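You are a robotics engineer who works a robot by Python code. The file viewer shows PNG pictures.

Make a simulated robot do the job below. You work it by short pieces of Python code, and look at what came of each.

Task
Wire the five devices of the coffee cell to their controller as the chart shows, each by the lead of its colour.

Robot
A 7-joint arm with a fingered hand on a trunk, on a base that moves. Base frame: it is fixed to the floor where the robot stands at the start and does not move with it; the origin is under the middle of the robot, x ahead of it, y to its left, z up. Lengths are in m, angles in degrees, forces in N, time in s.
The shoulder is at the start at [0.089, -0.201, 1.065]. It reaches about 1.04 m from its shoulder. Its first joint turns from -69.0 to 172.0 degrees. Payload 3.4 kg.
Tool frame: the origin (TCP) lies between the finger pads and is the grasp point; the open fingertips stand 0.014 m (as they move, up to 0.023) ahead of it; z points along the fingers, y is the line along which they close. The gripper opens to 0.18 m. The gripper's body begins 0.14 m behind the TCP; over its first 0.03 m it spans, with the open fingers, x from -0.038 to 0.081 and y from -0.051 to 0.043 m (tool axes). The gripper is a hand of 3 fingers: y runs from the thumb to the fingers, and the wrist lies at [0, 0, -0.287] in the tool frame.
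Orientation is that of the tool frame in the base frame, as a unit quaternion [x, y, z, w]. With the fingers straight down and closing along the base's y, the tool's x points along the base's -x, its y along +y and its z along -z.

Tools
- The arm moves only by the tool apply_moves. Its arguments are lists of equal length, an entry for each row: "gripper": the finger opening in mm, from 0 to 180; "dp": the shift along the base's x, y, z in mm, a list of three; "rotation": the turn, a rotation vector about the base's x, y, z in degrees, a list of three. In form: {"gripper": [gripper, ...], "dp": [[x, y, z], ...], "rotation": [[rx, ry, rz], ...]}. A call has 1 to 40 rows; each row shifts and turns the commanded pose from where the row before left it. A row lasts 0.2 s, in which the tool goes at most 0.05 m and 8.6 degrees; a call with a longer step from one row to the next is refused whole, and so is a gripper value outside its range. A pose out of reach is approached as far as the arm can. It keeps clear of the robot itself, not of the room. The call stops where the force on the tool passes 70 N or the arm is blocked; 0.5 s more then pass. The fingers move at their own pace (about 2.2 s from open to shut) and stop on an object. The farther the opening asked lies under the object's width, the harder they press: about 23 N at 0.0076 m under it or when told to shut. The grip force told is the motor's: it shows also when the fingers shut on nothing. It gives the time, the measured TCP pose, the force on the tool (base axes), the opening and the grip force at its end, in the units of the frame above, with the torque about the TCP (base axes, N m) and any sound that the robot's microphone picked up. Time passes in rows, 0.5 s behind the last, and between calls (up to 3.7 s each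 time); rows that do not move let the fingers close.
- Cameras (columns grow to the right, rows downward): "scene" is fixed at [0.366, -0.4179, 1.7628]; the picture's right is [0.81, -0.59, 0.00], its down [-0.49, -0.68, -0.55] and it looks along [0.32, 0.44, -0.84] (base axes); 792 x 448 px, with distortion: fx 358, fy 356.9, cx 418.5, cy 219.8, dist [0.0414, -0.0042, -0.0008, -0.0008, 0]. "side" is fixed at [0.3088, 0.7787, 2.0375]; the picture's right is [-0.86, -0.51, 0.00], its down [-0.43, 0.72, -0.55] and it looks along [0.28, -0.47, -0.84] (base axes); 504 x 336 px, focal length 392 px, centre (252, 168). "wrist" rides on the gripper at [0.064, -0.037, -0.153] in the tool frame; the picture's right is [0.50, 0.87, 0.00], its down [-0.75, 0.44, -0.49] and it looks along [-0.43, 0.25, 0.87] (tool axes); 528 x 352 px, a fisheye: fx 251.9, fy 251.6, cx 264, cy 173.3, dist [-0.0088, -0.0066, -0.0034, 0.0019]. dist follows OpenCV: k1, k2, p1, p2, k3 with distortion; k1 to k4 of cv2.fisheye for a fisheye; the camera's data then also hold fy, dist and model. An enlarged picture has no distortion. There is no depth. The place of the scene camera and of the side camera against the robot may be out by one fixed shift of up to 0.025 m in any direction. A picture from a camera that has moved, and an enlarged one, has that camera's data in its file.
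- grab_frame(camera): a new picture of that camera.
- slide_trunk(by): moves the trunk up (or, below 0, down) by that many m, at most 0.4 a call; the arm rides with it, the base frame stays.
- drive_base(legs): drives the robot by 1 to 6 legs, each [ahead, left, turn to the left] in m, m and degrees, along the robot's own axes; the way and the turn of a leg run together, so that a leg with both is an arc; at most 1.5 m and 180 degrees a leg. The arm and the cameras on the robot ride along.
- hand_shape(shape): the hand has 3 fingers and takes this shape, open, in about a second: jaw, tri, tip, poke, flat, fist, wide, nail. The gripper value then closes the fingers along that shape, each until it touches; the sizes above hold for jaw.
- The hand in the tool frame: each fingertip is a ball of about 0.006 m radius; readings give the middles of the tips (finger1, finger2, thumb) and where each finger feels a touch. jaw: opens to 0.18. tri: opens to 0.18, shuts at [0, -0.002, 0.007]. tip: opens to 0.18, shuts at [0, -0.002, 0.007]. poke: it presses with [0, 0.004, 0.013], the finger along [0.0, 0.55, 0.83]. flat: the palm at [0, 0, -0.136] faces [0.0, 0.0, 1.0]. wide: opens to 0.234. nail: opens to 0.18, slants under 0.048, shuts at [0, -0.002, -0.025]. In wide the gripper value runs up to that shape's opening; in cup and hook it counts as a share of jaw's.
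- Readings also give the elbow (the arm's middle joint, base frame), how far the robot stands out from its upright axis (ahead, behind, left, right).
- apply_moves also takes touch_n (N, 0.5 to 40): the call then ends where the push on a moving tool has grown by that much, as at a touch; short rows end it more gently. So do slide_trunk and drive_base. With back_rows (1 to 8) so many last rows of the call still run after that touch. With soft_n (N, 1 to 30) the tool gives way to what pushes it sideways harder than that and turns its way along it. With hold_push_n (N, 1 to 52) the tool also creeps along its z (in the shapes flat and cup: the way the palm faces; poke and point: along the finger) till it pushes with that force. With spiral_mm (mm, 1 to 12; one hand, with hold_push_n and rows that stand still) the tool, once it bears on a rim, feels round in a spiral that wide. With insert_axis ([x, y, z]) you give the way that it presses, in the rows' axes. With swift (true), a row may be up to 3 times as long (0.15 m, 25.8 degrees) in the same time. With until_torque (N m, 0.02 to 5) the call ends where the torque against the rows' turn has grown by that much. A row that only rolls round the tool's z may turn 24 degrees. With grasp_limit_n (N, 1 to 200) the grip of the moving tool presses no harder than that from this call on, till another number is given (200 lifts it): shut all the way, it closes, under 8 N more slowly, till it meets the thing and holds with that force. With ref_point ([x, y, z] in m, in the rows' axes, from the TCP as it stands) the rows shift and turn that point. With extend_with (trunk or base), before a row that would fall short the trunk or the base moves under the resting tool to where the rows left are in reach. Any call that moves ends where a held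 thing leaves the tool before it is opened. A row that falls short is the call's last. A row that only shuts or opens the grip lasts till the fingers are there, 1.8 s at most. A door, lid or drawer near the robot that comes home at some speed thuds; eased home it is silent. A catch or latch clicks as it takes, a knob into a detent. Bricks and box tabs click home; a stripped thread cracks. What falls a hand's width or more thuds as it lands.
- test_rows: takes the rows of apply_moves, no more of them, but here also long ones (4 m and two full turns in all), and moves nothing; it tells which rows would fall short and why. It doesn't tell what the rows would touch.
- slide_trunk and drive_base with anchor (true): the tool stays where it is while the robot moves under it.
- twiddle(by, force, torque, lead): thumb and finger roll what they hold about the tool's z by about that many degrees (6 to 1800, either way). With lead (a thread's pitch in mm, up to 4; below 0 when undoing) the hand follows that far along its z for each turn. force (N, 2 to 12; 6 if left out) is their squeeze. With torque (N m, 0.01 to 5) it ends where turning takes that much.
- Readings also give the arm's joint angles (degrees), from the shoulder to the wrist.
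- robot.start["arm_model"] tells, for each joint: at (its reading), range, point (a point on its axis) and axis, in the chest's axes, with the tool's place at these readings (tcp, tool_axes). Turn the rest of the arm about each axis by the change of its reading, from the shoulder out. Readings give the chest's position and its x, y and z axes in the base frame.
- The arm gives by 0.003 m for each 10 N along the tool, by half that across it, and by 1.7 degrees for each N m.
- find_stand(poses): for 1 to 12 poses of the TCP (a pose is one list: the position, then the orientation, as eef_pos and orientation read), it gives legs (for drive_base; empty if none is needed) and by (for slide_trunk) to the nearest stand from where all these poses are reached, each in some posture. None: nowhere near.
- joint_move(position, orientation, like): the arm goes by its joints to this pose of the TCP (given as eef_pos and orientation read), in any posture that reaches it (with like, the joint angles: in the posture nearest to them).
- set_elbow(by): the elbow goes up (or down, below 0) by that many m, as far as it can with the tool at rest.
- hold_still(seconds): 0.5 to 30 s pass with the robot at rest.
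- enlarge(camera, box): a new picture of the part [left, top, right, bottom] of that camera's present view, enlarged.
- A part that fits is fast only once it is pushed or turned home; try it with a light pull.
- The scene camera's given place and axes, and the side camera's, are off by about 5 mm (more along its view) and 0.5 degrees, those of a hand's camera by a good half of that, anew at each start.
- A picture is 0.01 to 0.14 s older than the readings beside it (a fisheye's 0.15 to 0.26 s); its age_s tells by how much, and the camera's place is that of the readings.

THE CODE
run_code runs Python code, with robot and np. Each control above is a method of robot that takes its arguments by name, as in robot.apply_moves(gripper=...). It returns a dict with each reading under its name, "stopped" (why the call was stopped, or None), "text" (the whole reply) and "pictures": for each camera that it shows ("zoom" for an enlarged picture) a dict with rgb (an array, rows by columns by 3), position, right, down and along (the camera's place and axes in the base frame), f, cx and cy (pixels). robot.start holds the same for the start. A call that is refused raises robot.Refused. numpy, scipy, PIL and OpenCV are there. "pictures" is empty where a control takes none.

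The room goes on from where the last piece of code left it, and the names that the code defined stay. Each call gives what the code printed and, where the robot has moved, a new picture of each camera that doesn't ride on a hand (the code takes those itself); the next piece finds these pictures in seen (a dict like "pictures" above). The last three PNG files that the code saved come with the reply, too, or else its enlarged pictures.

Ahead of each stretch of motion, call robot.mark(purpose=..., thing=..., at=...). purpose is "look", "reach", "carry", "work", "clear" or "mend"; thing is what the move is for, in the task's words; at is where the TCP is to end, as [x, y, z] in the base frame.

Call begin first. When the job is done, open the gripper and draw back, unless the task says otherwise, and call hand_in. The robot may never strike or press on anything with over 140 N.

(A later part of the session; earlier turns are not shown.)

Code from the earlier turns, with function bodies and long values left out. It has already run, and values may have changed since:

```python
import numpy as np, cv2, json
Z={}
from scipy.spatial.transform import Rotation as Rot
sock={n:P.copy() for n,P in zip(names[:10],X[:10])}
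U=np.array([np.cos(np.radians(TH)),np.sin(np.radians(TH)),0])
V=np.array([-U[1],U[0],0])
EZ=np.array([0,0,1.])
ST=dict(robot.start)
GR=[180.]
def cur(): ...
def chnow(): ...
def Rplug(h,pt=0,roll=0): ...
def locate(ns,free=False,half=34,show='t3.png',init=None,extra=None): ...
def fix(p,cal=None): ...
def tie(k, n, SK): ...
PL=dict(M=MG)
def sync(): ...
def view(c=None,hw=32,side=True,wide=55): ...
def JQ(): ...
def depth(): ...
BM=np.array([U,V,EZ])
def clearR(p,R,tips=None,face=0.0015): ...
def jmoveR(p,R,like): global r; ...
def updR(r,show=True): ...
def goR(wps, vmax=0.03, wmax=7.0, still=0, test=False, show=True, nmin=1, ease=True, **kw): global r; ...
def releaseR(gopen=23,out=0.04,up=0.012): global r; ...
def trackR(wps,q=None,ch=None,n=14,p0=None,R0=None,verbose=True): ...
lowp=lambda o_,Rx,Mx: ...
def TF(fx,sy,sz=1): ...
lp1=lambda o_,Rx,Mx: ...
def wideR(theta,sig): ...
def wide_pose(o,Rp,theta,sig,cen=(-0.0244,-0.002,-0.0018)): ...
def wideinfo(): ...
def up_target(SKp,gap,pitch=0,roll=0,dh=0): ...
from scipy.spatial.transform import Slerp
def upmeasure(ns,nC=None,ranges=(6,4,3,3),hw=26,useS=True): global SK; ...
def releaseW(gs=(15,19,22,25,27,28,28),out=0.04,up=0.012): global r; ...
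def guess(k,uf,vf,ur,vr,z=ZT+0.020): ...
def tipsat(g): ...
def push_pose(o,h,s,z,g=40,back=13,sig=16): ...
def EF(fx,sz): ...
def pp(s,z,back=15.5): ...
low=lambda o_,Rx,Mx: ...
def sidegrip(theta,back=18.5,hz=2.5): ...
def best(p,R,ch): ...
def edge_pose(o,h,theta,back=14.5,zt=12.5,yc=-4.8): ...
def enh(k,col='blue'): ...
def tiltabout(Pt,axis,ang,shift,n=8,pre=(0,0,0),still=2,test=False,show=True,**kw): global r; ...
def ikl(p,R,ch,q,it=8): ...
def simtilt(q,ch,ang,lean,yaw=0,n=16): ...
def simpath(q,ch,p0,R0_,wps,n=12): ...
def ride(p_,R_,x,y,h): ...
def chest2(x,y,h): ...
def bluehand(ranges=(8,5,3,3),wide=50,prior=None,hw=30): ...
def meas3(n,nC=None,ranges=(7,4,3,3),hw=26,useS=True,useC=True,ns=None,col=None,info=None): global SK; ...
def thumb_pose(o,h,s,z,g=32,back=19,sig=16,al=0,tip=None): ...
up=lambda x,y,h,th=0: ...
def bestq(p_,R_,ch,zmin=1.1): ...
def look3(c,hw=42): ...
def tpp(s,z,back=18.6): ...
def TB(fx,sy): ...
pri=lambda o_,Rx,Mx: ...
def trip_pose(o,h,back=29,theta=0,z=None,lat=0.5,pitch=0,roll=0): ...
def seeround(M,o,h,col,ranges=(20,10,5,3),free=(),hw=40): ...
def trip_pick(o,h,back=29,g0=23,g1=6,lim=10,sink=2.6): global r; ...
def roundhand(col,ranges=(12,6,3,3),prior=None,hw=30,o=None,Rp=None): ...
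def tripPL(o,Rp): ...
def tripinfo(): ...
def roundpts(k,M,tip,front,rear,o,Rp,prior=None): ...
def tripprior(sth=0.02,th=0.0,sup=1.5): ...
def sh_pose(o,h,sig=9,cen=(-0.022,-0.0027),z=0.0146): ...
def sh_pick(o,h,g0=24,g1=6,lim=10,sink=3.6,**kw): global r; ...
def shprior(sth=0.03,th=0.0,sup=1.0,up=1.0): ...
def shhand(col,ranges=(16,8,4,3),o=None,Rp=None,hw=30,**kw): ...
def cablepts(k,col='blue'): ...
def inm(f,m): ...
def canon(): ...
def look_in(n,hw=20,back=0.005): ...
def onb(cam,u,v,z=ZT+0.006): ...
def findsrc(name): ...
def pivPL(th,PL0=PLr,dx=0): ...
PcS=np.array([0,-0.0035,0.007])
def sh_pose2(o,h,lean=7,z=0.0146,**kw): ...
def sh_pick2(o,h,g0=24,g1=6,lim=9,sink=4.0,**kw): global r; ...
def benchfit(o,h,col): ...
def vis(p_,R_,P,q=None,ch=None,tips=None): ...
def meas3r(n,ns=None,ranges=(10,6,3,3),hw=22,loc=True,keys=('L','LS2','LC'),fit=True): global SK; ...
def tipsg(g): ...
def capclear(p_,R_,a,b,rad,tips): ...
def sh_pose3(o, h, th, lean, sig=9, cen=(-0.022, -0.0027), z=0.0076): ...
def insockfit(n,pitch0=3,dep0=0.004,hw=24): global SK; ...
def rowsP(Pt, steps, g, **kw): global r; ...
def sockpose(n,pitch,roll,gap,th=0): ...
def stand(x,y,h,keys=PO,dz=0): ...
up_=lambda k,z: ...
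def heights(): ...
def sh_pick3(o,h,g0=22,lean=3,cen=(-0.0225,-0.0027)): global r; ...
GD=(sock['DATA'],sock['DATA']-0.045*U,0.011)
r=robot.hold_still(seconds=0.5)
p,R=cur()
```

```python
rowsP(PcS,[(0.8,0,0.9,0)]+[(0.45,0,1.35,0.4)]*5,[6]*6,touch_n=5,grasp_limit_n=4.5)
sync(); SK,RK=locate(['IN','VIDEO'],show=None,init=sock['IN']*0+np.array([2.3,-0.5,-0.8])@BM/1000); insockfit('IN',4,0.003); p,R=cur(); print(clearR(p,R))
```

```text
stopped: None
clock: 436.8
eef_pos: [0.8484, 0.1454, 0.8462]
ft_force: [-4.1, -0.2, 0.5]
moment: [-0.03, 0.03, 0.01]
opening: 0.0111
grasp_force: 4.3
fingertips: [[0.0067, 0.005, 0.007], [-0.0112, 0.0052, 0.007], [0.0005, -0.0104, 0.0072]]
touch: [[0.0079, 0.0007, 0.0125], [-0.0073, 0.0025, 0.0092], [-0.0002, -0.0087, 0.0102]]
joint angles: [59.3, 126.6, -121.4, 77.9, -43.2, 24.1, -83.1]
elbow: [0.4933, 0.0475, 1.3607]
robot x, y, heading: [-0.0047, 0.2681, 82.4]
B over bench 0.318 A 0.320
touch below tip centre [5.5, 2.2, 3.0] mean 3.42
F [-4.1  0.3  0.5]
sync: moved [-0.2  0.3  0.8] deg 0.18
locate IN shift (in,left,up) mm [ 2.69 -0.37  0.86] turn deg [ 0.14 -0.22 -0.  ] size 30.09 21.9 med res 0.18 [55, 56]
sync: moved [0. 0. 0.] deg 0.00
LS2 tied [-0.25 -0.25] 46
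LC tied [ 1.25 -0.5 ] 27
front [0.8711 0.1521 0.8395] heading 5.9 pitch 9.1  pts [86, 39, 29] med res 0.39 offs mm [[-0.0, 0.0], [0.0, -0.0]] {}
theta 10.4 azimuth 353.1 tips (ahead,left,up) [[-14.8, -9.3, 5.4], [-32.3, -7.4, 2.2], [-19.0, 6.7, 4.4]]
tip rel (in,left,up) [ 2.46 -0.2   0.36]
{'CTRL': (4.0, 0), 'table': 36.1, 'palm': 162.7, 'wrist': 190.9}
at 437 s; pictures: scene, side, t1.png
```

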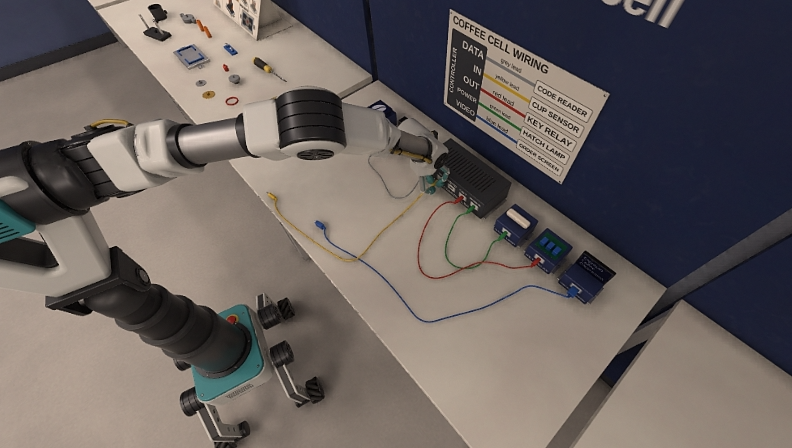

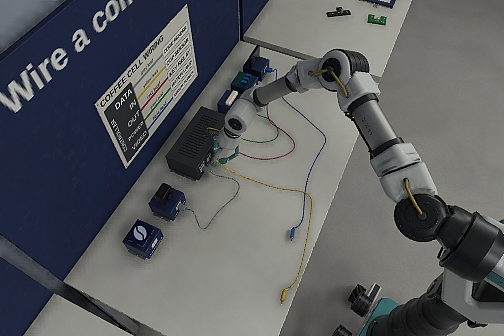

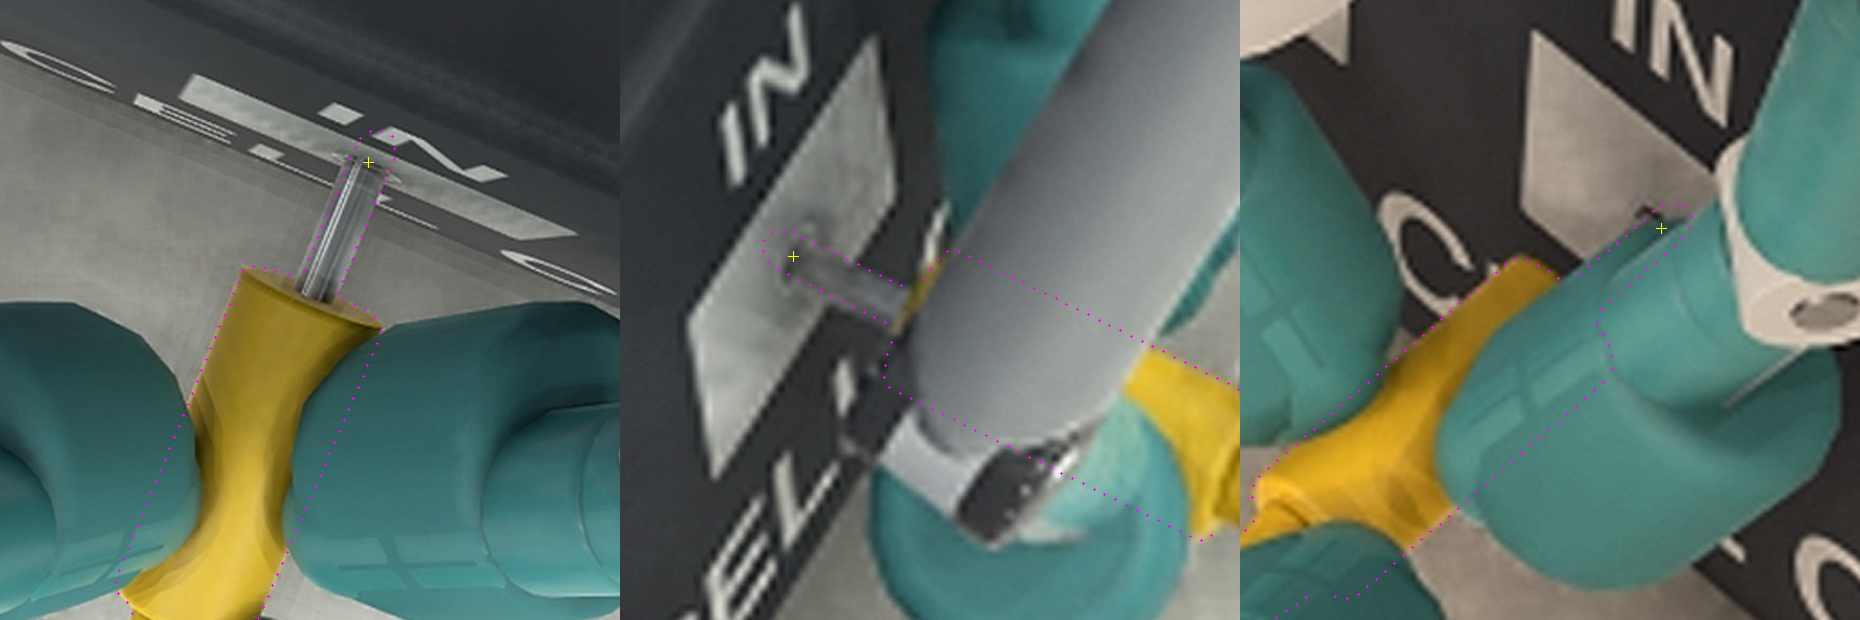

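```python
Pm=PL['tip']-PL['d']*0.001
rowsP(Pm,[(0,0,0.15,-2.2),(0.3,0,0.15,-2.2),(0.8,0,0.15,-1.6)],[6]*3)
if not r['stopped']:
    rowsP(Pm,[(1.3,0,0.2,0)]*3,[6]*3,touch_n=5,grasp_limit_n=6.5)
insockfit('IN',4,0.005); p,R=cur(); print(clearR(p,R),BM@np.array(ST['moment']))
```

```text
stopped: None
clock: 437.9
eef_pos: [0.8524, 0.1454, 0.8515]
ft_force: [-0.5, 0.2, 1.0]
moment: [0.02, 0.02, 0.01]
opening: 0.009
grasp_force: 4.7
fingertips: [[0.0051, 0.003, 0.0058], [-0.0056, 0.0035, 0.0054], [-0.0004, -0.0066, 0.0043]]
joint angles: [59.3, 124.2, -120.0, 71.8, -40.2, 33.8, -85.1]
elbow: [0.5024, 0.0565, 1.3549]
robot x, y, heading: [-0.0046, 0.2681, 82.4]
B over bench 0.330 A 0.334
no touch
F [-0.5  0.3  1. ]
stopped: stopped in row 2: the held thing left the tool; the commanded pose is now the measured one
clock: 438.8
eef_pos: [0.853, 0.1446, 0.8519]
ft_force: [-1.7, 0.9, -0.1]
moment: [0.03, -0.06, 0.01]
opening: 0.0054
grasp_force: 0.2
fingertips: [[0.0072, 0.0057, 0.0076], [-0.0077, 0.005, 0.0074], [-0.0003, -0.0086, 0.0063]]
touch: [[0.038, 0.0174, -0.0214], -, -]
joint angles: [59.1, 124.3, -119.8, 72.1, -40.3, 33.7, -85.0]
elbow: [0.5016, 0.0572, 1.3564]
robot x, y, heading: [-0.0047, 0.2681, 82.4]
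B over bench 0.331 A 0.334
touch below tip centre [-29.0, None, None] mean None
F [-1.6  1.1 -0.1]
sync: moved [-0.7  1.5 -0.6] deg 0.21
LS2 tied [-0.5 -0.5] 19
LC tied [ 1.25 -0.5 ] 20
front [0.8708 0.1527 0.8387] heading 4.7 pitch 13.0  pts [55, 26, 10] med res 0.36 offs mm [[0.0, -0.0], [0.0, 0.0]] {}
theta 0.8 azimuth 353.6 tips (ahead,left,up) [[-9.0, -10.8, 9.2], [-23.8, -8.5, 9.2], [-14.9, 4.2, 10.4]]
tip rel (in,left,up) [2.   0.19 0.45]
{'CTRL': (-3.4, 0), 'table': 43.0, 'palm': 174.9, 'wrist': 200.8} [ 0.0232 -0.0629  0.01  ]
at 439 s; pictures: scene, side, t1.png
```

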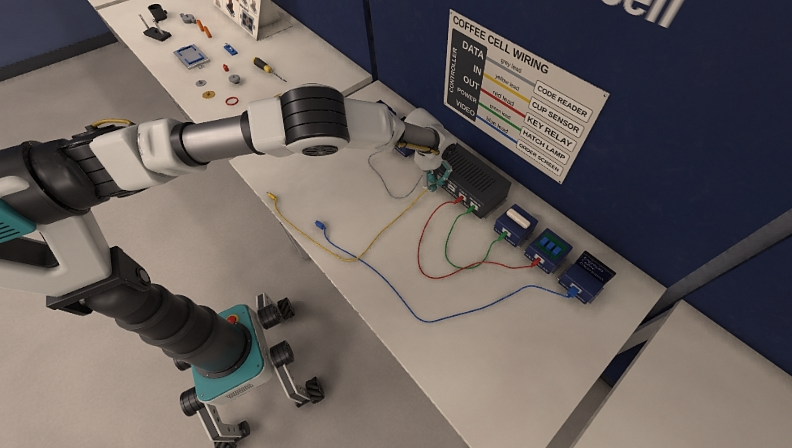

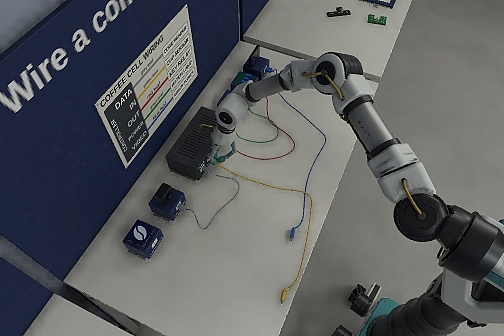

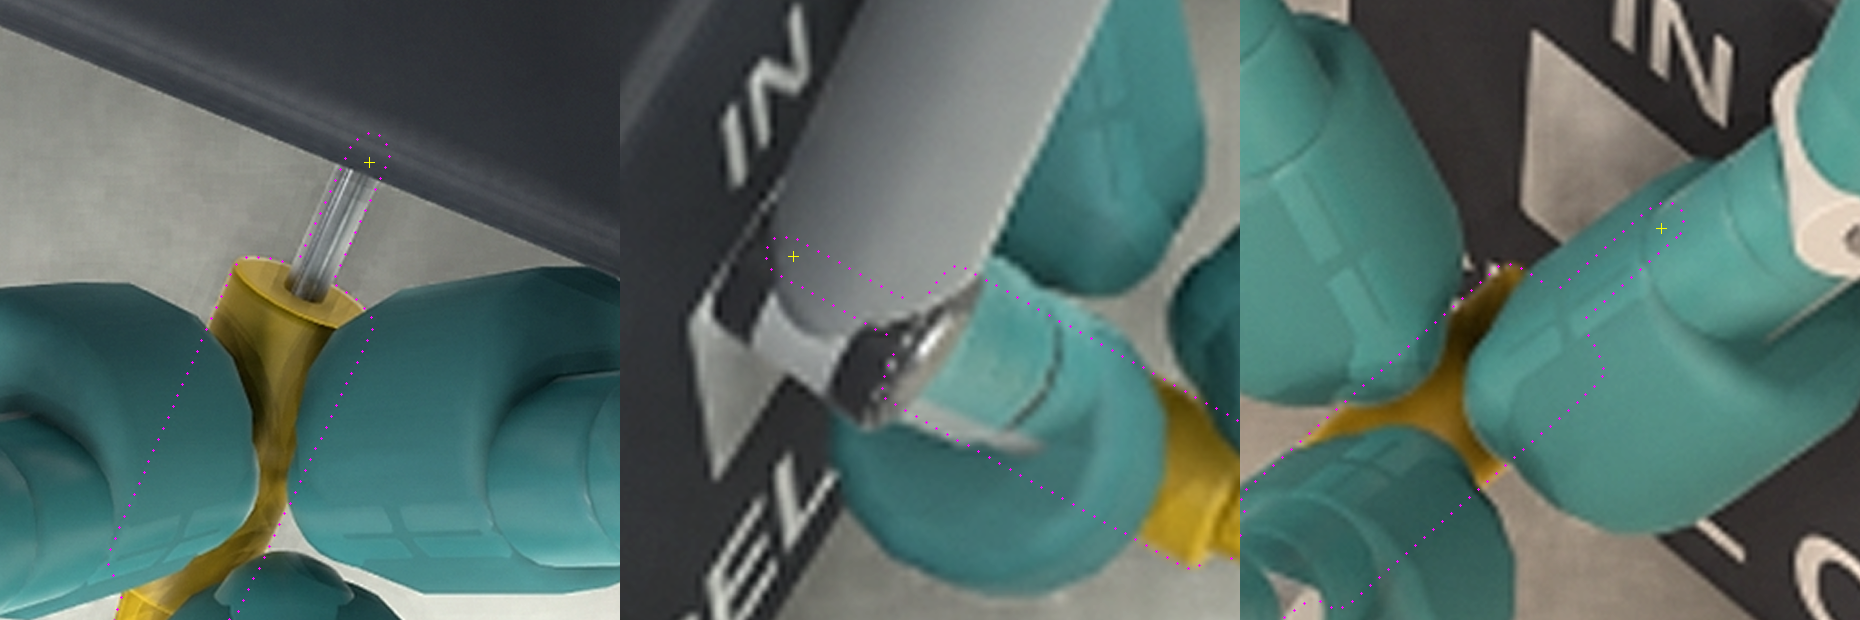

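```python
p,R=cur(); oH=p+R.apply(PL['o']); RpH=Rplug(*(np.array((R*PL['R']).as_euler('ZYX',degrees=True)[:2])*[1,-1])); print(oH,RpH.as_euler('ZYX',degrees=True))
def regrip_pose(o,Rp,th=21,lean=0,cen=(-0.0245,-0.0,0.0015),az=-8):
    # pinch point PcS at cen in the plug's frame
    d=np.array([np.cos(np.radians(th))*np.cos(np.radians(az)),np.cos(np.radians(th))*np.sin(np.radians(az)),np.sin(np.radians(th))]); n=np.cross(d,[0,0,1.]); n/=np.linalg.norm(n)
    Rn=Rot.from_matrix(np.c_[d,n,np.cross(d,n)]); R_=Rp*Rot.from_euler('x',lean,degrees=True)*Rn.inv(); return o+Rp.apply(cen)-R_.apply(PcS),R_
t,Rt=regrip_pose(oH,RpH,21,2)
for tp in ([[0.0061,0.0057,0.0055],[-0.0053,0.0065,0.0049],[0.0002,-0.0118,0.0069]],tipsg(20)): print(np.round(RpH.inv().apply(t+Rt.apply(tp)-oH)*1000,1).tolist(),clearR(t,Rt,tp),capclear(t,Rt,*GD,tp))
zt=Rt.apply([0,0,1]); sl=Slerp([0,1],Rot.concatenate([R,Rt])); pc=p+R.apply(PcS); pc1=t+Rt.apply(PcS)+RpH.apply([0,0,0.014]); print((pc1-pc)@BM.T*1000)
PLUGC=(oH,oH-RpH.apply([0.028,0,0]),0.006); wps=[]
for dd,u,g in (((-4,0,3),0.05,6),((-10,0,4),0.5,12),(None,1,22)):
    Rs=sl(u); q_=(pc1 if dd is None else pc+np.array(dd)@BM/1000)-Rs.apply(PcS); wps.append((q_,Rs,g)); tp=tipsg(max(g,12)); print(clearR(q_,Rs,tp),capclear(q_,Rs,*PLUGC,tp),capclear(q_,Rs,*GD,tp))
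print(simpath(JQ(),chnow(),p,R,[(a,b) for a,b,_ in wps]+[(t,Rt)]))
```

```text
[0.8708 0.1527 0.8387] [  4.7197 -12.9789   0.    ]
[[-20.6, -10.1, 4.3], [-31.5, -9.1, 0.8], [-23.3, 8.2, 2.4]] {'CTRL': (19.2, 0), 'table': 27.8, 'palm': 130.0, 'wrist': 161.3} (7.0, 2)
[[-14.5, -12.4, 4.9], [-37.3, -8.6, -3.7], [-22.8, 13.0, 2.6]] {'CTRL': (15.7, 0), 'table': 23.1, 'palm': 130.0, 'wrist': 161.3} (4.3, 2)
[-10.3609   1.5864   3.6057]
{'CTRL': (3.0, 0), 'table': 46.2, 'palm': 176.5, 'wrist': 202.9} (3.2, 1) (18.2, 2)
{'CTRL': (16.0, 0), 'table': 44.2, 'palm': 163.3, 'wrist': 193.0} (4.5, 1) (18.5, 2)
{'CTRL': (18.9, 0), 'table': 35.9, 'palm': 143.6, 'wrist': 175.0} (5.2, 1) (13.8, 2)
[(array([  59.,  124., -120.,   73.,  -41.,   32.,  -84.]), 23, 1, np.float64(0.326), np.float64(0.0)), (array([  56.,  128., -121.,   83.,  -46.,   16.,  -78.]), 19, 1, np.float64(0.316), np.float64(0.0)), (array([  49.,  127., -124.,   91.,  -48.,   -4.,  -71.]), 19, 2, np.float64(0.296), np.float64(0.0)), (array([  51.,  126., -126.,   89.,  -48.,   -4.,  -71.]), 20, 0, np.float64(0.282), np.float64(0.0))]
at 439 s; pictures: none, as the robot has not moved
```

```python
robot.mark(purpose='mend',thing='yellow plug hanging in IN socket',at=[float(x) for x in t])
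goR(wps,vmax=0.004,wmax=4.5,still=3,grasp_limit_n=2)
sync(); SK,RK=locate(['IN','VIDEO'],show=None,init=SK-sock['IN']); insockfit('IN',13,0.0022); p,R=cur(); print(clearR(p,R))
```

```text
stopped: None
clock: 441.9
eef_pos: [0.8408, 0.1462, 0.8553]
ft_force: [-0.2, -0.1, 1.1]
mean force: [0.05, -0.07, 0.29]
moment: [-0.01, 0.02, -0.02]
opening: 0.0213
grasp_force: 0.0
fingertips: [[0.0152, 0.0084, 0.0063], [-0.0145, 0.0085, 0.0083], [-0.0002, -0.0163, 0.0075]]
joint angles: [49.0, 128.0, -123.7, 91.9, -47.1, -4.3, -71.7]
elbow: [0.4897, 0.0552, 1.3968]
robot x, y, heading: [-0.0047, 0.2681, 82.4]
B over bench 0.300 A 0.296
sync: moved [-0.8 -0.7 -0.5] deg 0.22
locate IN shift (in,left,up) mm [ 2.01 -0.67 -0.04] turn deg [-0.03  0.31 -0.11] size 30.16 21.9 med res 0.22 [55, 21]
sync: moved [0. 0. 0.] deg 0.00
LS2 tied [-0.25 -0.25] 52
LC tied [1. 7.] 12
front [0.8695 0.1525 0.8395] heading 5.1 pitch 9.0  pts [139, 49, 46] med res 0.65 offs mm [[-0.0, 0.0], [-0.0, -0.0]] {}
theta 25.0 azimuth 351.6 tips (ahead,left,up) [[-12.1, -14.3, 20.1], [-37.9, -10.1, 5.8], [-22.1, 12.4, 14.1]]
tip rel (in,left,up) [1.6  0.48 1.24]
{'CTRL': (18.0, 0), 'table': 35.9, 'palm': 144.7, 'wrist': 176.1}
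at 442 s; pictures: scene, side, t1.png
```

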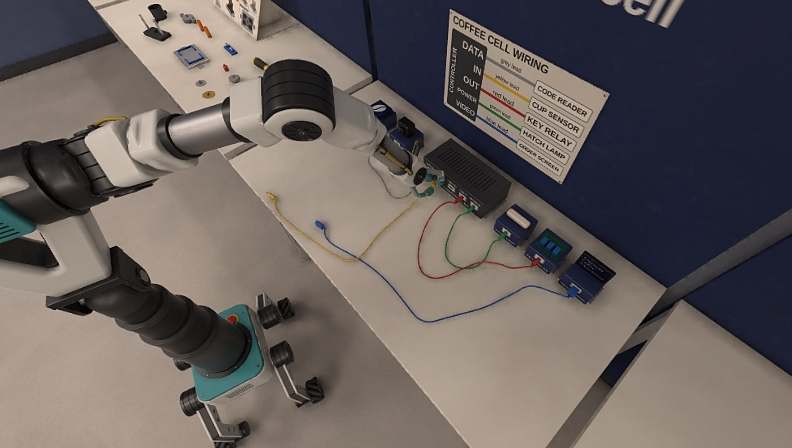

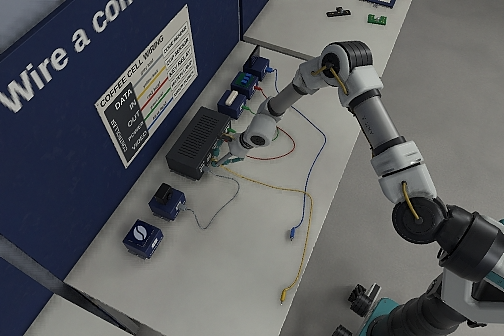

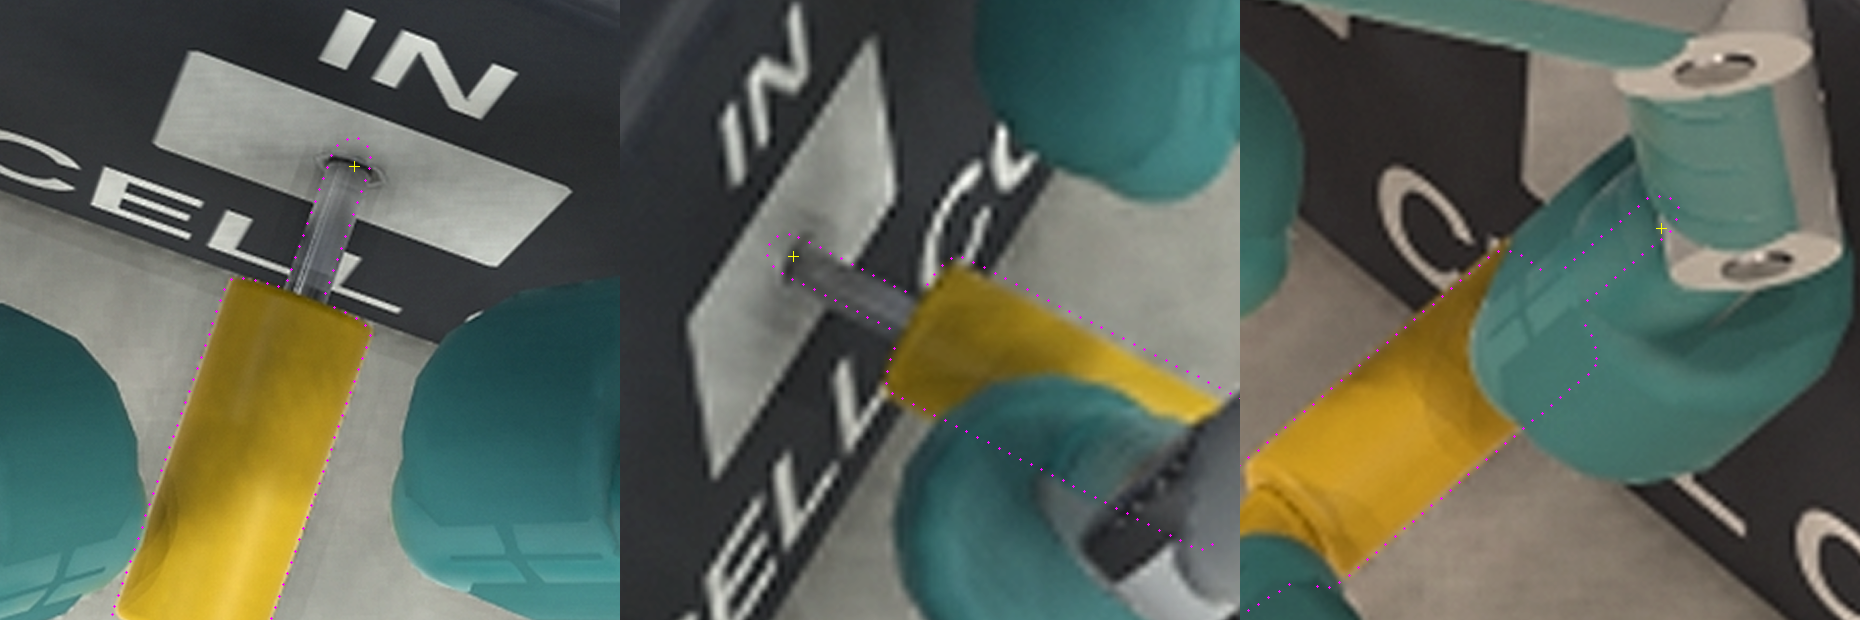

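```python
TIEB={'IN':{'LS2':(-0.25,-0.25),'LC':(1.25,-0.5)}}; tie0=tie
def tie(k,n,SK):
    if n in TIEB and k in TIEB[n]:
        q=Z[k]; q.pop('shift',None); b=TIEB[n][k]; f=fix(q); kk=(sock[n]-f['position'])@f['along']/f['f']; q['shift']=SK-sock[n]-(f['right']*b[0]+f['down']*b[1])*kk
    else: tie0(k,n,SK)
insockfit('IN',12,0.002,hw=30)
```

```text
sync: moved [0. 0. 0.] deg 0.00
front [0.8702 0.1523 0.8379] heading 5.1 pitch 11.1  pts [133, 45, 48] med res 0.41 offs mm [[0.0, -0.0], [0.0, 0.0]] {}
theta 22.9 azimuth 351.5 tips (ahead,left,up) [[-11.6, -13.9, 22.2], [-37.9, -9.7, 8.9], [-21.8, 12.8, 16.6]]
tip rel (in,left,up) [2.12 0.16 0.09]
at 442 s; pictures: t1.png
```

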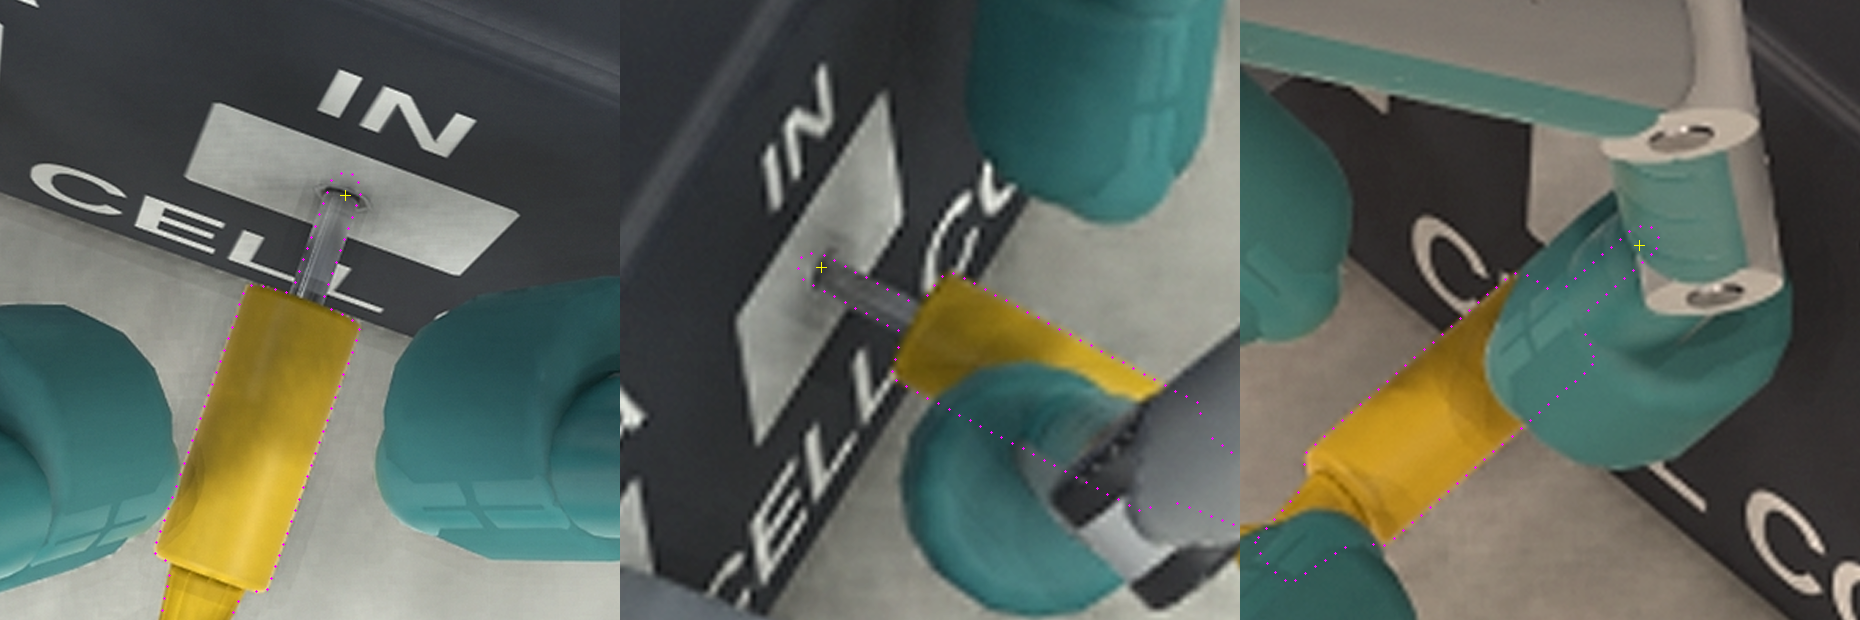

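```python
p,R=cur(); oH=p+R.apply(PL['o']); RpH=Rplug(*(np.array((R*PL['R']).as_euler('ZYX',degrees=True)[:2])*[1,-1]))
t,Rt=regrip_pose(oH,RpH,22.5,2,cen=(-0.025,0.0006,-0.0002),az=-8.3); print((t-p)@BM.T*1000,np.degrees((Rt*R.inv()).as_rotvec()).round(1))
for tp in ([[0.0061,0.0057,0.0055],[-0.0053,0.0065,0.0049],[0.0002,-0.0118,0.0069]],tipsg(23)): print(np.round(RpH.inv().apply(t+Rt.apply(tp)-oH)*1000,1).tolist(),clearR(t,Rt,tp),capclear(t,Rt,*GD,tp))
goR([(t+RpH.apply([0,0,0.008]),Rt,24),(t,Rt,24)],vmax=0.005,still=3,show=False); depth(); print(BM@np.array(r['mean force']))
sync(); SK,RK=locate(['IN','VIDEO'],show=None,init=SK-sock['IN']); insockfit('IN',11,0.002,hw=30)
```

```text
[  1.8851   0.938  -16.5247] [0.2 0.4 0.2]
[[-21.2, -9.5, 2.6], [-32.0, -8.5, -1.1], [-23.7, 8.8, 0.7]] {'CTRL': (19.9, 0), 'table': 26.1, 'palm': 128.8, 'wrist': 160.2} (5.7, 2)
[[-13.3, -13.4, 4.2], [-39.9, -8.9, -6.7], [-23.1, 15.0, 1.1]] {'CTRL': (14.9, 0), 'table': 20.1, 'palm': 128.8, 'wrist': 160.2} (2.4, 2)
B over bench 0.283 A 0.279
no touch
[ 0.0111 -0.1723 -0.25  ]
sync: moved [-0.8 -0.4  0.2] deg 0.07
locate IN shift (in,left,up) mm [ 2.21 -0.46 -0.07] turn deg [ 0.04  0.41 -0.04] size 30.22 21.9 med res 0.17 [55, 36]
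sync: moved [0. 0. 0.] deg 0.00
front [0.8703 0.1526 0.8378] heading 5.2 pitch 10.8  pts [152, 67, 78] med res 0.38 offs mm [[0.0, -0.0], [0.0, 0.0]] {}
theta 23.1 azimuth 351.9 tips (ahead,left,up) [[-11.1, -13.4, 4.7], [-40.5, -9.5, -7.9], [-22.6, 15.7, 0.7]]
tip rel (in,left,up) [ 2.1   0.26 -0.06]
at 444 s; pictures: scene, side, t1.png
```

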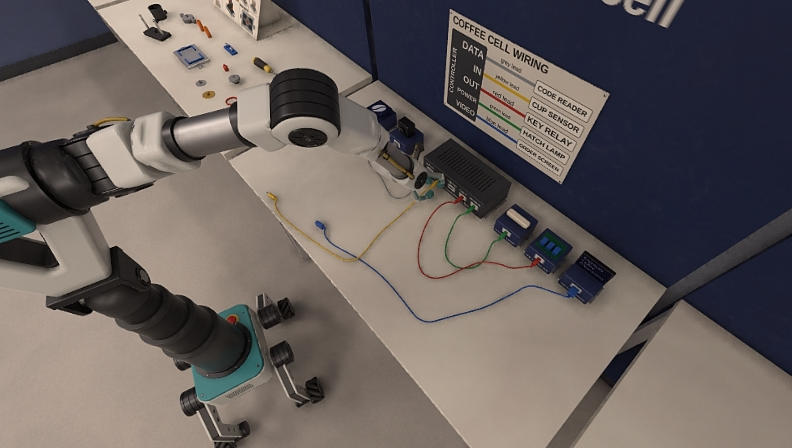

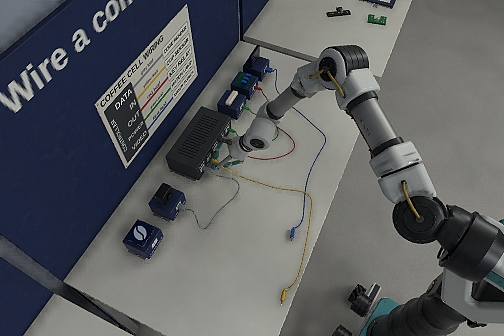

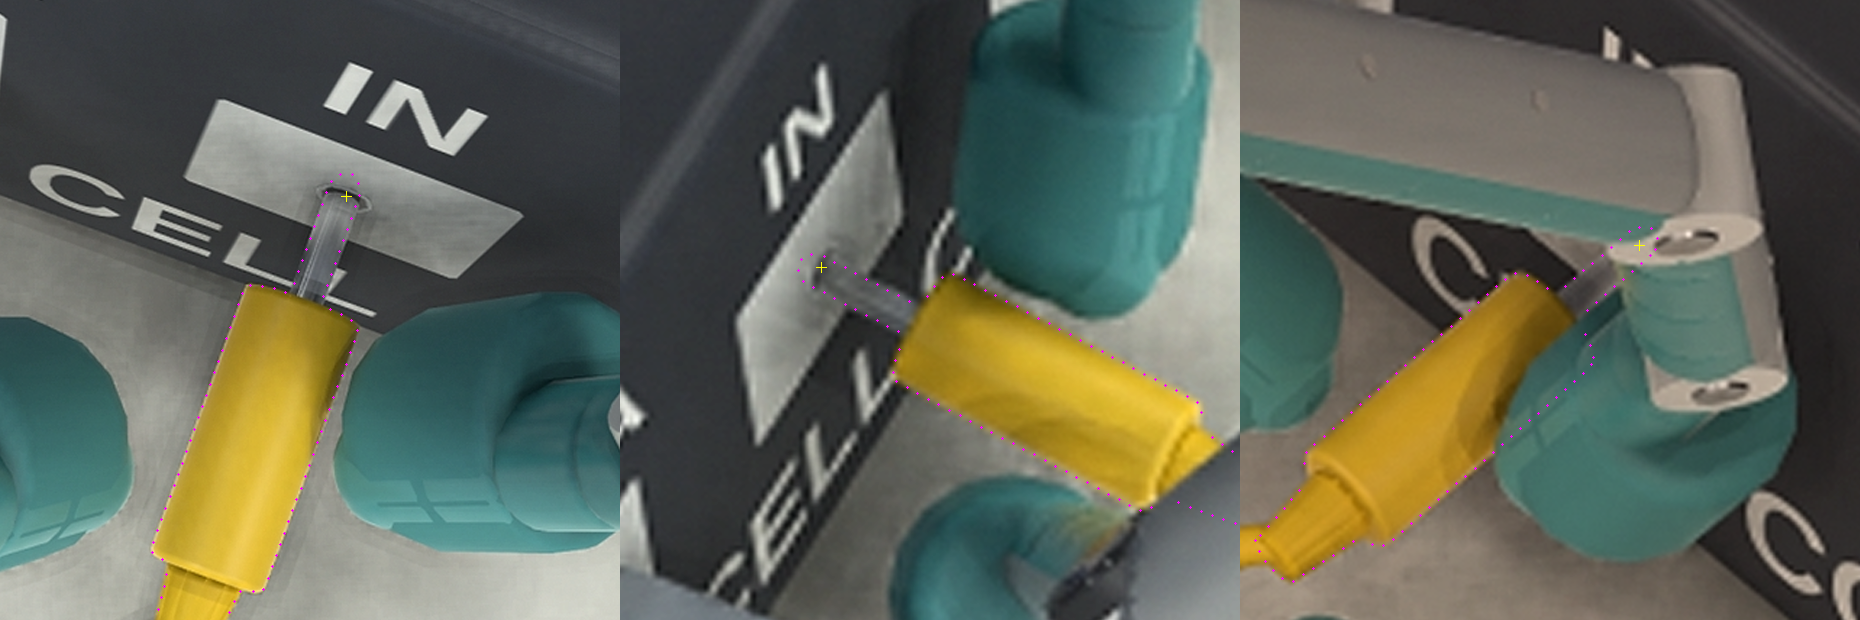

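```python
rowsP(PcS,[(0,-0.5,0,0),(0.2,0,0,0),(0.4,0,0,0),(0.4,0,0.1,0),(0.3,0.3,0.1,0),(0,0,0,0),(0,0,0,0)],[20,16,12,8,6,6,6],grasp_limit_n=6)
sync(); SK,RK=locate(['IN','VIDEO'],show=None,init=SK-sock['IN']); insockfit('IN',11,0.002,hw=30)
```

```text
stopped: None
clock: 445.3
eef_pos: [0.8429, 0.1488, 0.8387]
ft_force: [-1.5, -0.6, -0.3]
mean force: [-1.84, 0.0, -0.13]
moment: [-0.04, -0.01, 0.03]
opening: 0.0149
grasp_force: 5.9
fingertips: [[0.0061, 0.0067, 0.0051], [-0.0062, 0.0047, 0.0051], [0.0002, -0.0112, 0.0063]]
touch: [[0.0051, 0.0033, 0.0061], [-0.004, 0.0016, 0.0045], [0.0005, -0.0081, 0.0063]]
joint angles: [52.0, 126.3, -126.1, 89.9, -47.9, -4.5, -71.9]
elbow: [0.4955, 0.057, 1.3822]
robot x, y, heading: [-0.0047, 0.2681, 82.4]
B over bench 0.283 A 0.279
touch below tip centre [1.0, -0.6, 0.0] mean 0.1
F [-1.8  0.2 -0.1]
sync: moved [-0.8 -0.6 -1.2] deg 0.11
locate IN shift (in,left,up) mm [ 1.96 -0.65 -0.99] turn deg [ 0.03  0.39 -0.  ] size 30.21 21.91 med res 0.15 [55, 56]
sync: moved [0. 0. 0.] deg 0.00
front [0.8703 0.1525 0.8374] heading 3.6 pitch 8.5  pts [89, 43, 43] med res 0.50 offs mm [[0.0, -0.0], [0.0, 0.0]] {}
theta 25.3 azimuth 353.8 tips (ahead,left,up) [[-21.0, -9.6, 2.1], [-31.9, -6.3, -3.1], [-24.1, 8.8, -0.7]]
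tip rel (in,left,up) [ 2.4   0.06 -0.03]
at 445 s; pictures: scene, side, t1.png
```

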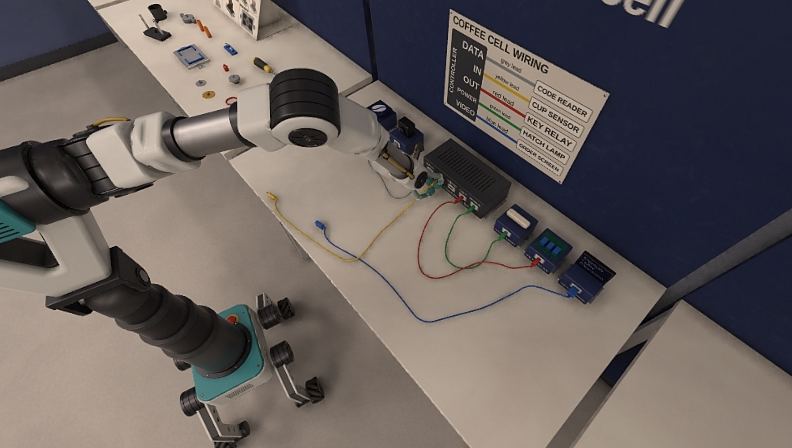

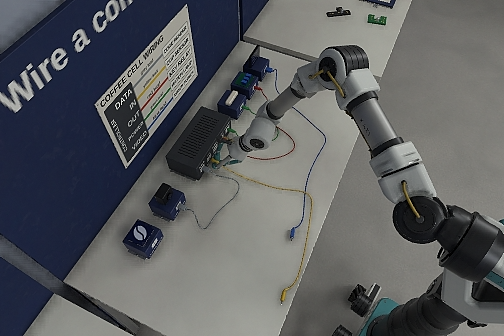

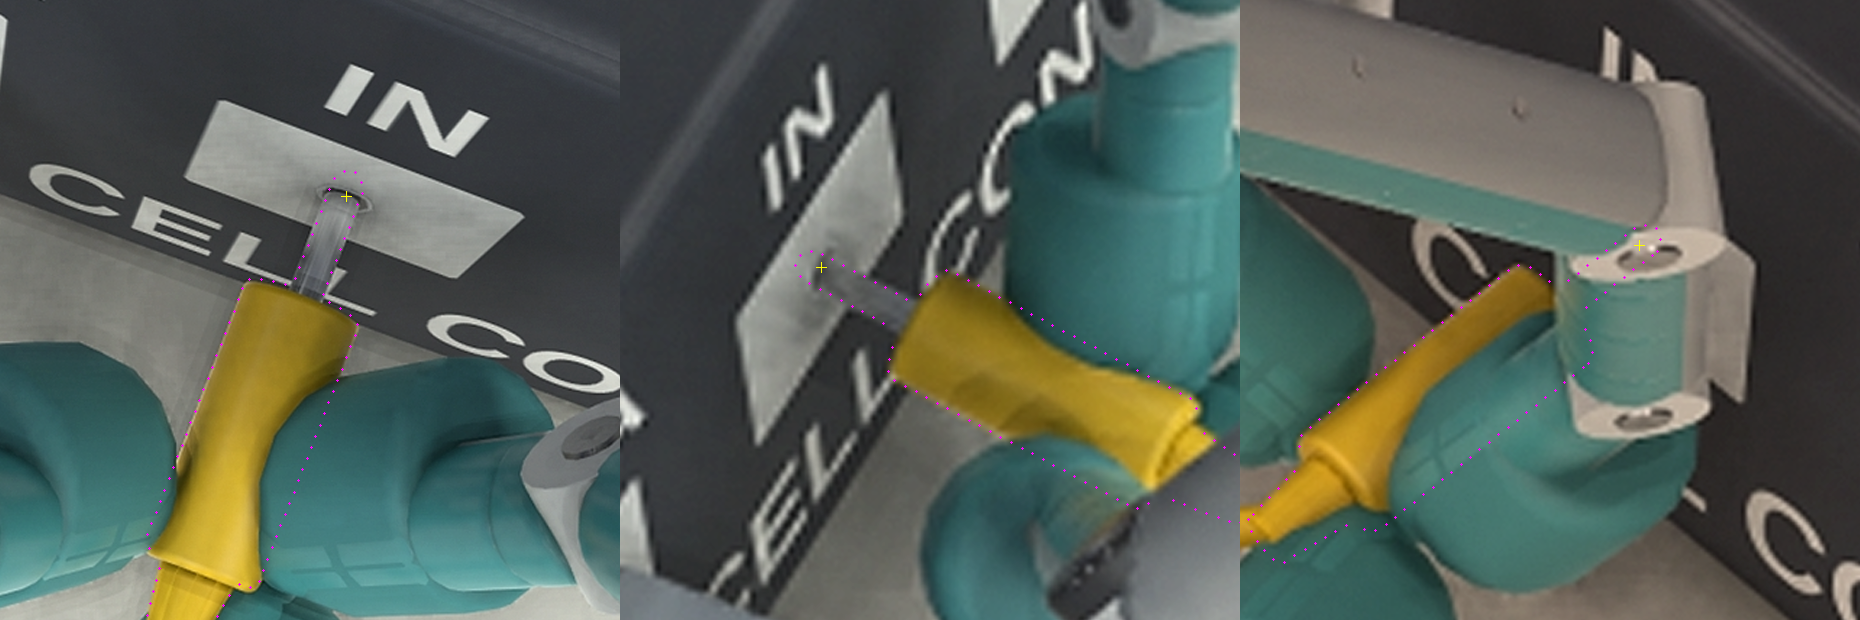

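```python
def rowsQ(Pt,steps,g,**kw):
    # steps: (in,left,up mm, nose-up deg, yaw-left deg) for a tool point Pt
    global r
    p,R=cur(); dp=[]; ro=[]
    for a,b,c_,th,yw in steps:
        w=Rot.from_rotvec(-V*np.radians(th)+EZ*np.radians(yw)); R1=w*R; dp.append((np.array([a,b,c_])@BM+(R.apply(Pt)-R1.apply(Pt))*1000).tolist()); ro.append(w.as_rotvec(degrees=True).tolist()); R=R1
    r=robot.apply_moves(gripper=[float(x) for x in g],dp=dp,rotation=ro,**kw); GR[0]=g[-1]; updR(r); depth(); print('F',(BM@np.array(r.get('mean force',r['ft_force']))).round(1),'M',(BM@np.array(r['moment'])).round(2))
robot.mark(purpose='work',thing='yellow plug into IN socket',at=(cur()[0]+U*0.012+EZ*0.006).tolist())
Pm=PL['tip']-PL['d']*0.001
rowsQ(Pm,[(0.2,0,0,-2.2,0.6),(0.3,0,0,-2.8,0.6),(0.8,0,0,-2.4,0.5),(1.4,0,0,-0.8,0)]+[(1.4,0,0,0,0)]*4+[(0,0,0,0,0)]*2,[6]*10,grasp_limit_n=11,touch_n=6)
sync(); SK,RK=locate(['IN','VIDEO'],show=None,init=SK-sock['IN']); insockfit('IN',1,0.008,hw=30); p,R=cur(); print(clearR(p,R))
```

```text
stopped: None
clock: 447.5
eef_pos: [0.8493, 0.1484, 0.8444]
ft_force: [-6.8, 0.5, -0.8]
mean force: [-5.58, -0.01, -0.35]
moment: [0.02, 0.03, 0.04]
opening: 0.0128
grasp_force: 10.6
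fingertips: [[0.0036, 0.0062, 0.0049], [-0.0058, 0.0044, 0.0063], [0.0001, -0.0115, 0.0055]]
touch: [[0.003, 0.0031, 0.0046], [-0.0032, 0.0026, 0.005], [0.0, -0.0079, 0.0066]]
joint angles: [59.4, 127.9, -122.7, 82.2, -47.7, 15.3, -78.3]
elbow: [0.4873, 0.0381, 1.3648]
robot x, y, heading: [-0.0047, 0.2681, 82.4]
B over bench 0.307 A 0.307
touch below tip centre [-0.3, -1.3, 1.1] mean 0.15
F [-5.5  0.6 -0.4] M [0.02 0.03 0.04]
sync: moved [-0.4 -0.9 -0.8] deg 0.21
locate IN shift (in,left,up) mm [ 2.67 -1.18 -1.14] turn deg [-0.11  0.21 -0.08] size 30.1 21.9 med res 0.11 [54, 56]
sync: moved [0. 0. 0.] deg 0.00
front [0.8758 0.1521 0.8393] heading 5.5 pitch -0.6  pts [74, 29, 28] med res 0.38 offs mm [[-0.0, 0.0], [0.0, -0.0]] {}
theta 25.6 azimuth 353.6 tips (ahead,left,up) [[-22.6, -8.4, 0.9], [-30.2, -5.6, -4.3], [-23.7, 9.6, -0.3]]
tip rel (in,left,up) [ 7.33 -0.02 -0.11]
{'CTRL': (7.9, 0), 'table': 33.3, 'palm': 150.3, 'wrist': 180.3}
at 448 s; pictures: scene, side, t1.png
```

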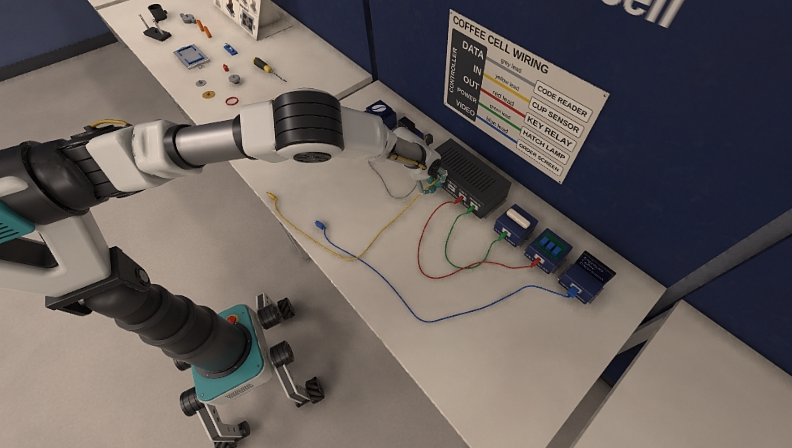

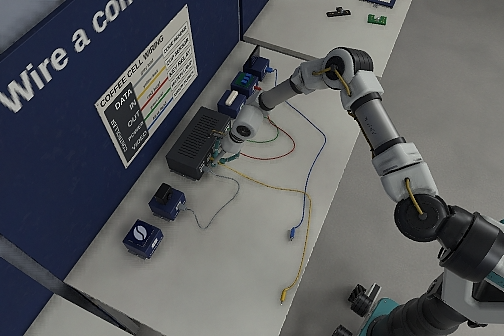

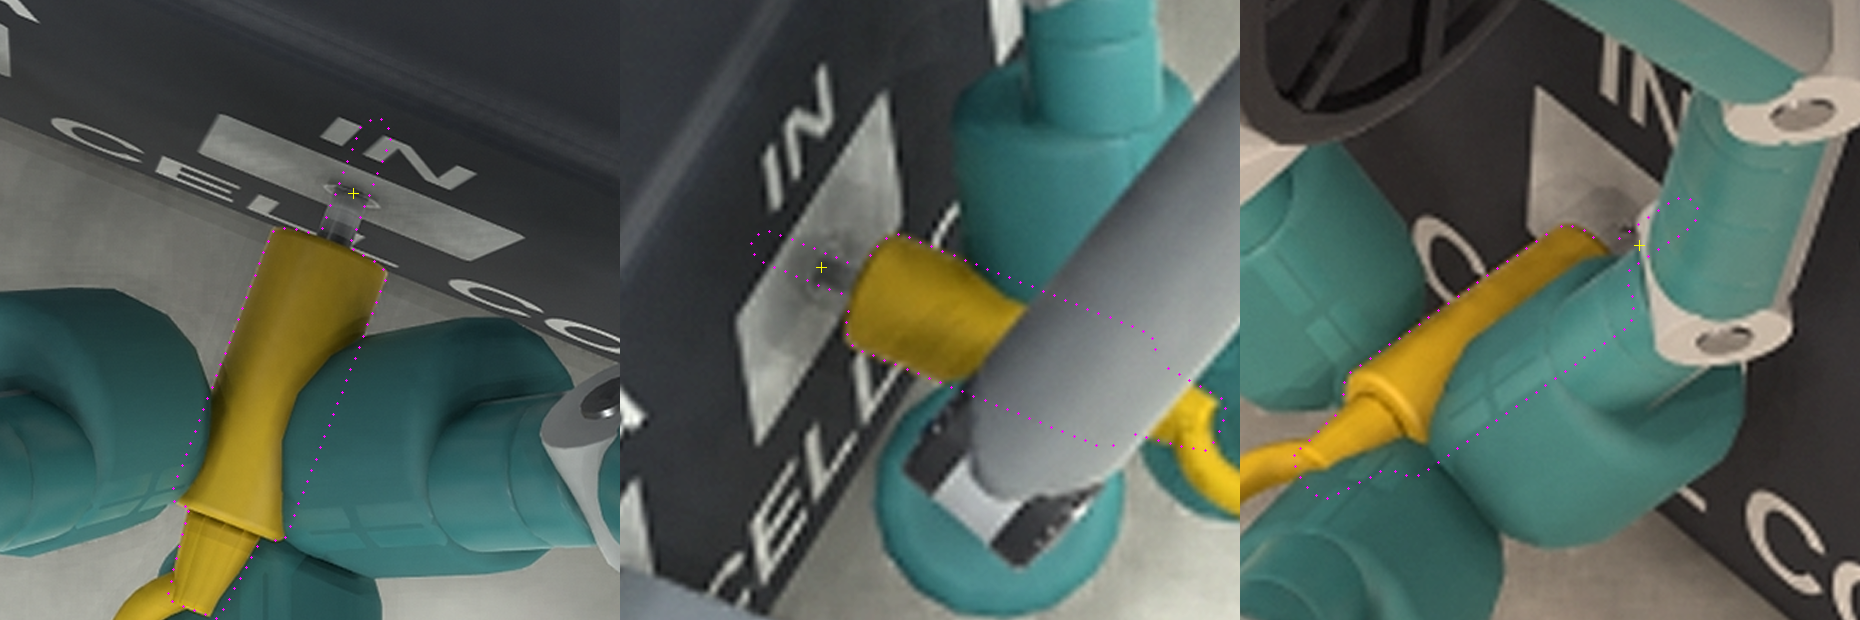

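```python
rowsQ(Pm,[(0.8,0.1,0,0.3,0)]+[(1.4,0,0,0.1,0)]*7,[6]*8,grasp_limit_n=17,touch_n=10)
view(hw=30)
```

```text
stopped: None
clock: 449.4
eef_pos: [0.8561, 0.1488, 0.8427]
ft_force: [-12.2, -0.9, 0.3]
moment: [-0.03, 0.05, 0.07]
opening: 0.0129
grasp_force: 16.9
fingertips: [[0.0015, 0.0063, 0.0054], [-0.0065, 0.0044, 0.0055], [-0.0006, -0.0105, 0.0064]]
touch: [[0.0011, 0.0043, 0.0048], [-0.004, 0.0041, 0.0044], [-0.0007, -0.0072, 0.0059]]
joint angles: [60.6, 127.1, -123.4, 80.8, -47.7, 14.9, -78.7]
elbow: [0.4922, 0.0398, 1.3578]
robot x, y, heading: [-0.0047, 0.2681, 82.4]
heard: snap
B over bench 0.302 A 0.303
touch below tip centre [-0.6, -1.1, -0.5] mean -0.68
F [-12.2   0.4   0.3] M [-0.02  0.05  0.07]
at 449 s; pictures: scene, side, t1.png
```

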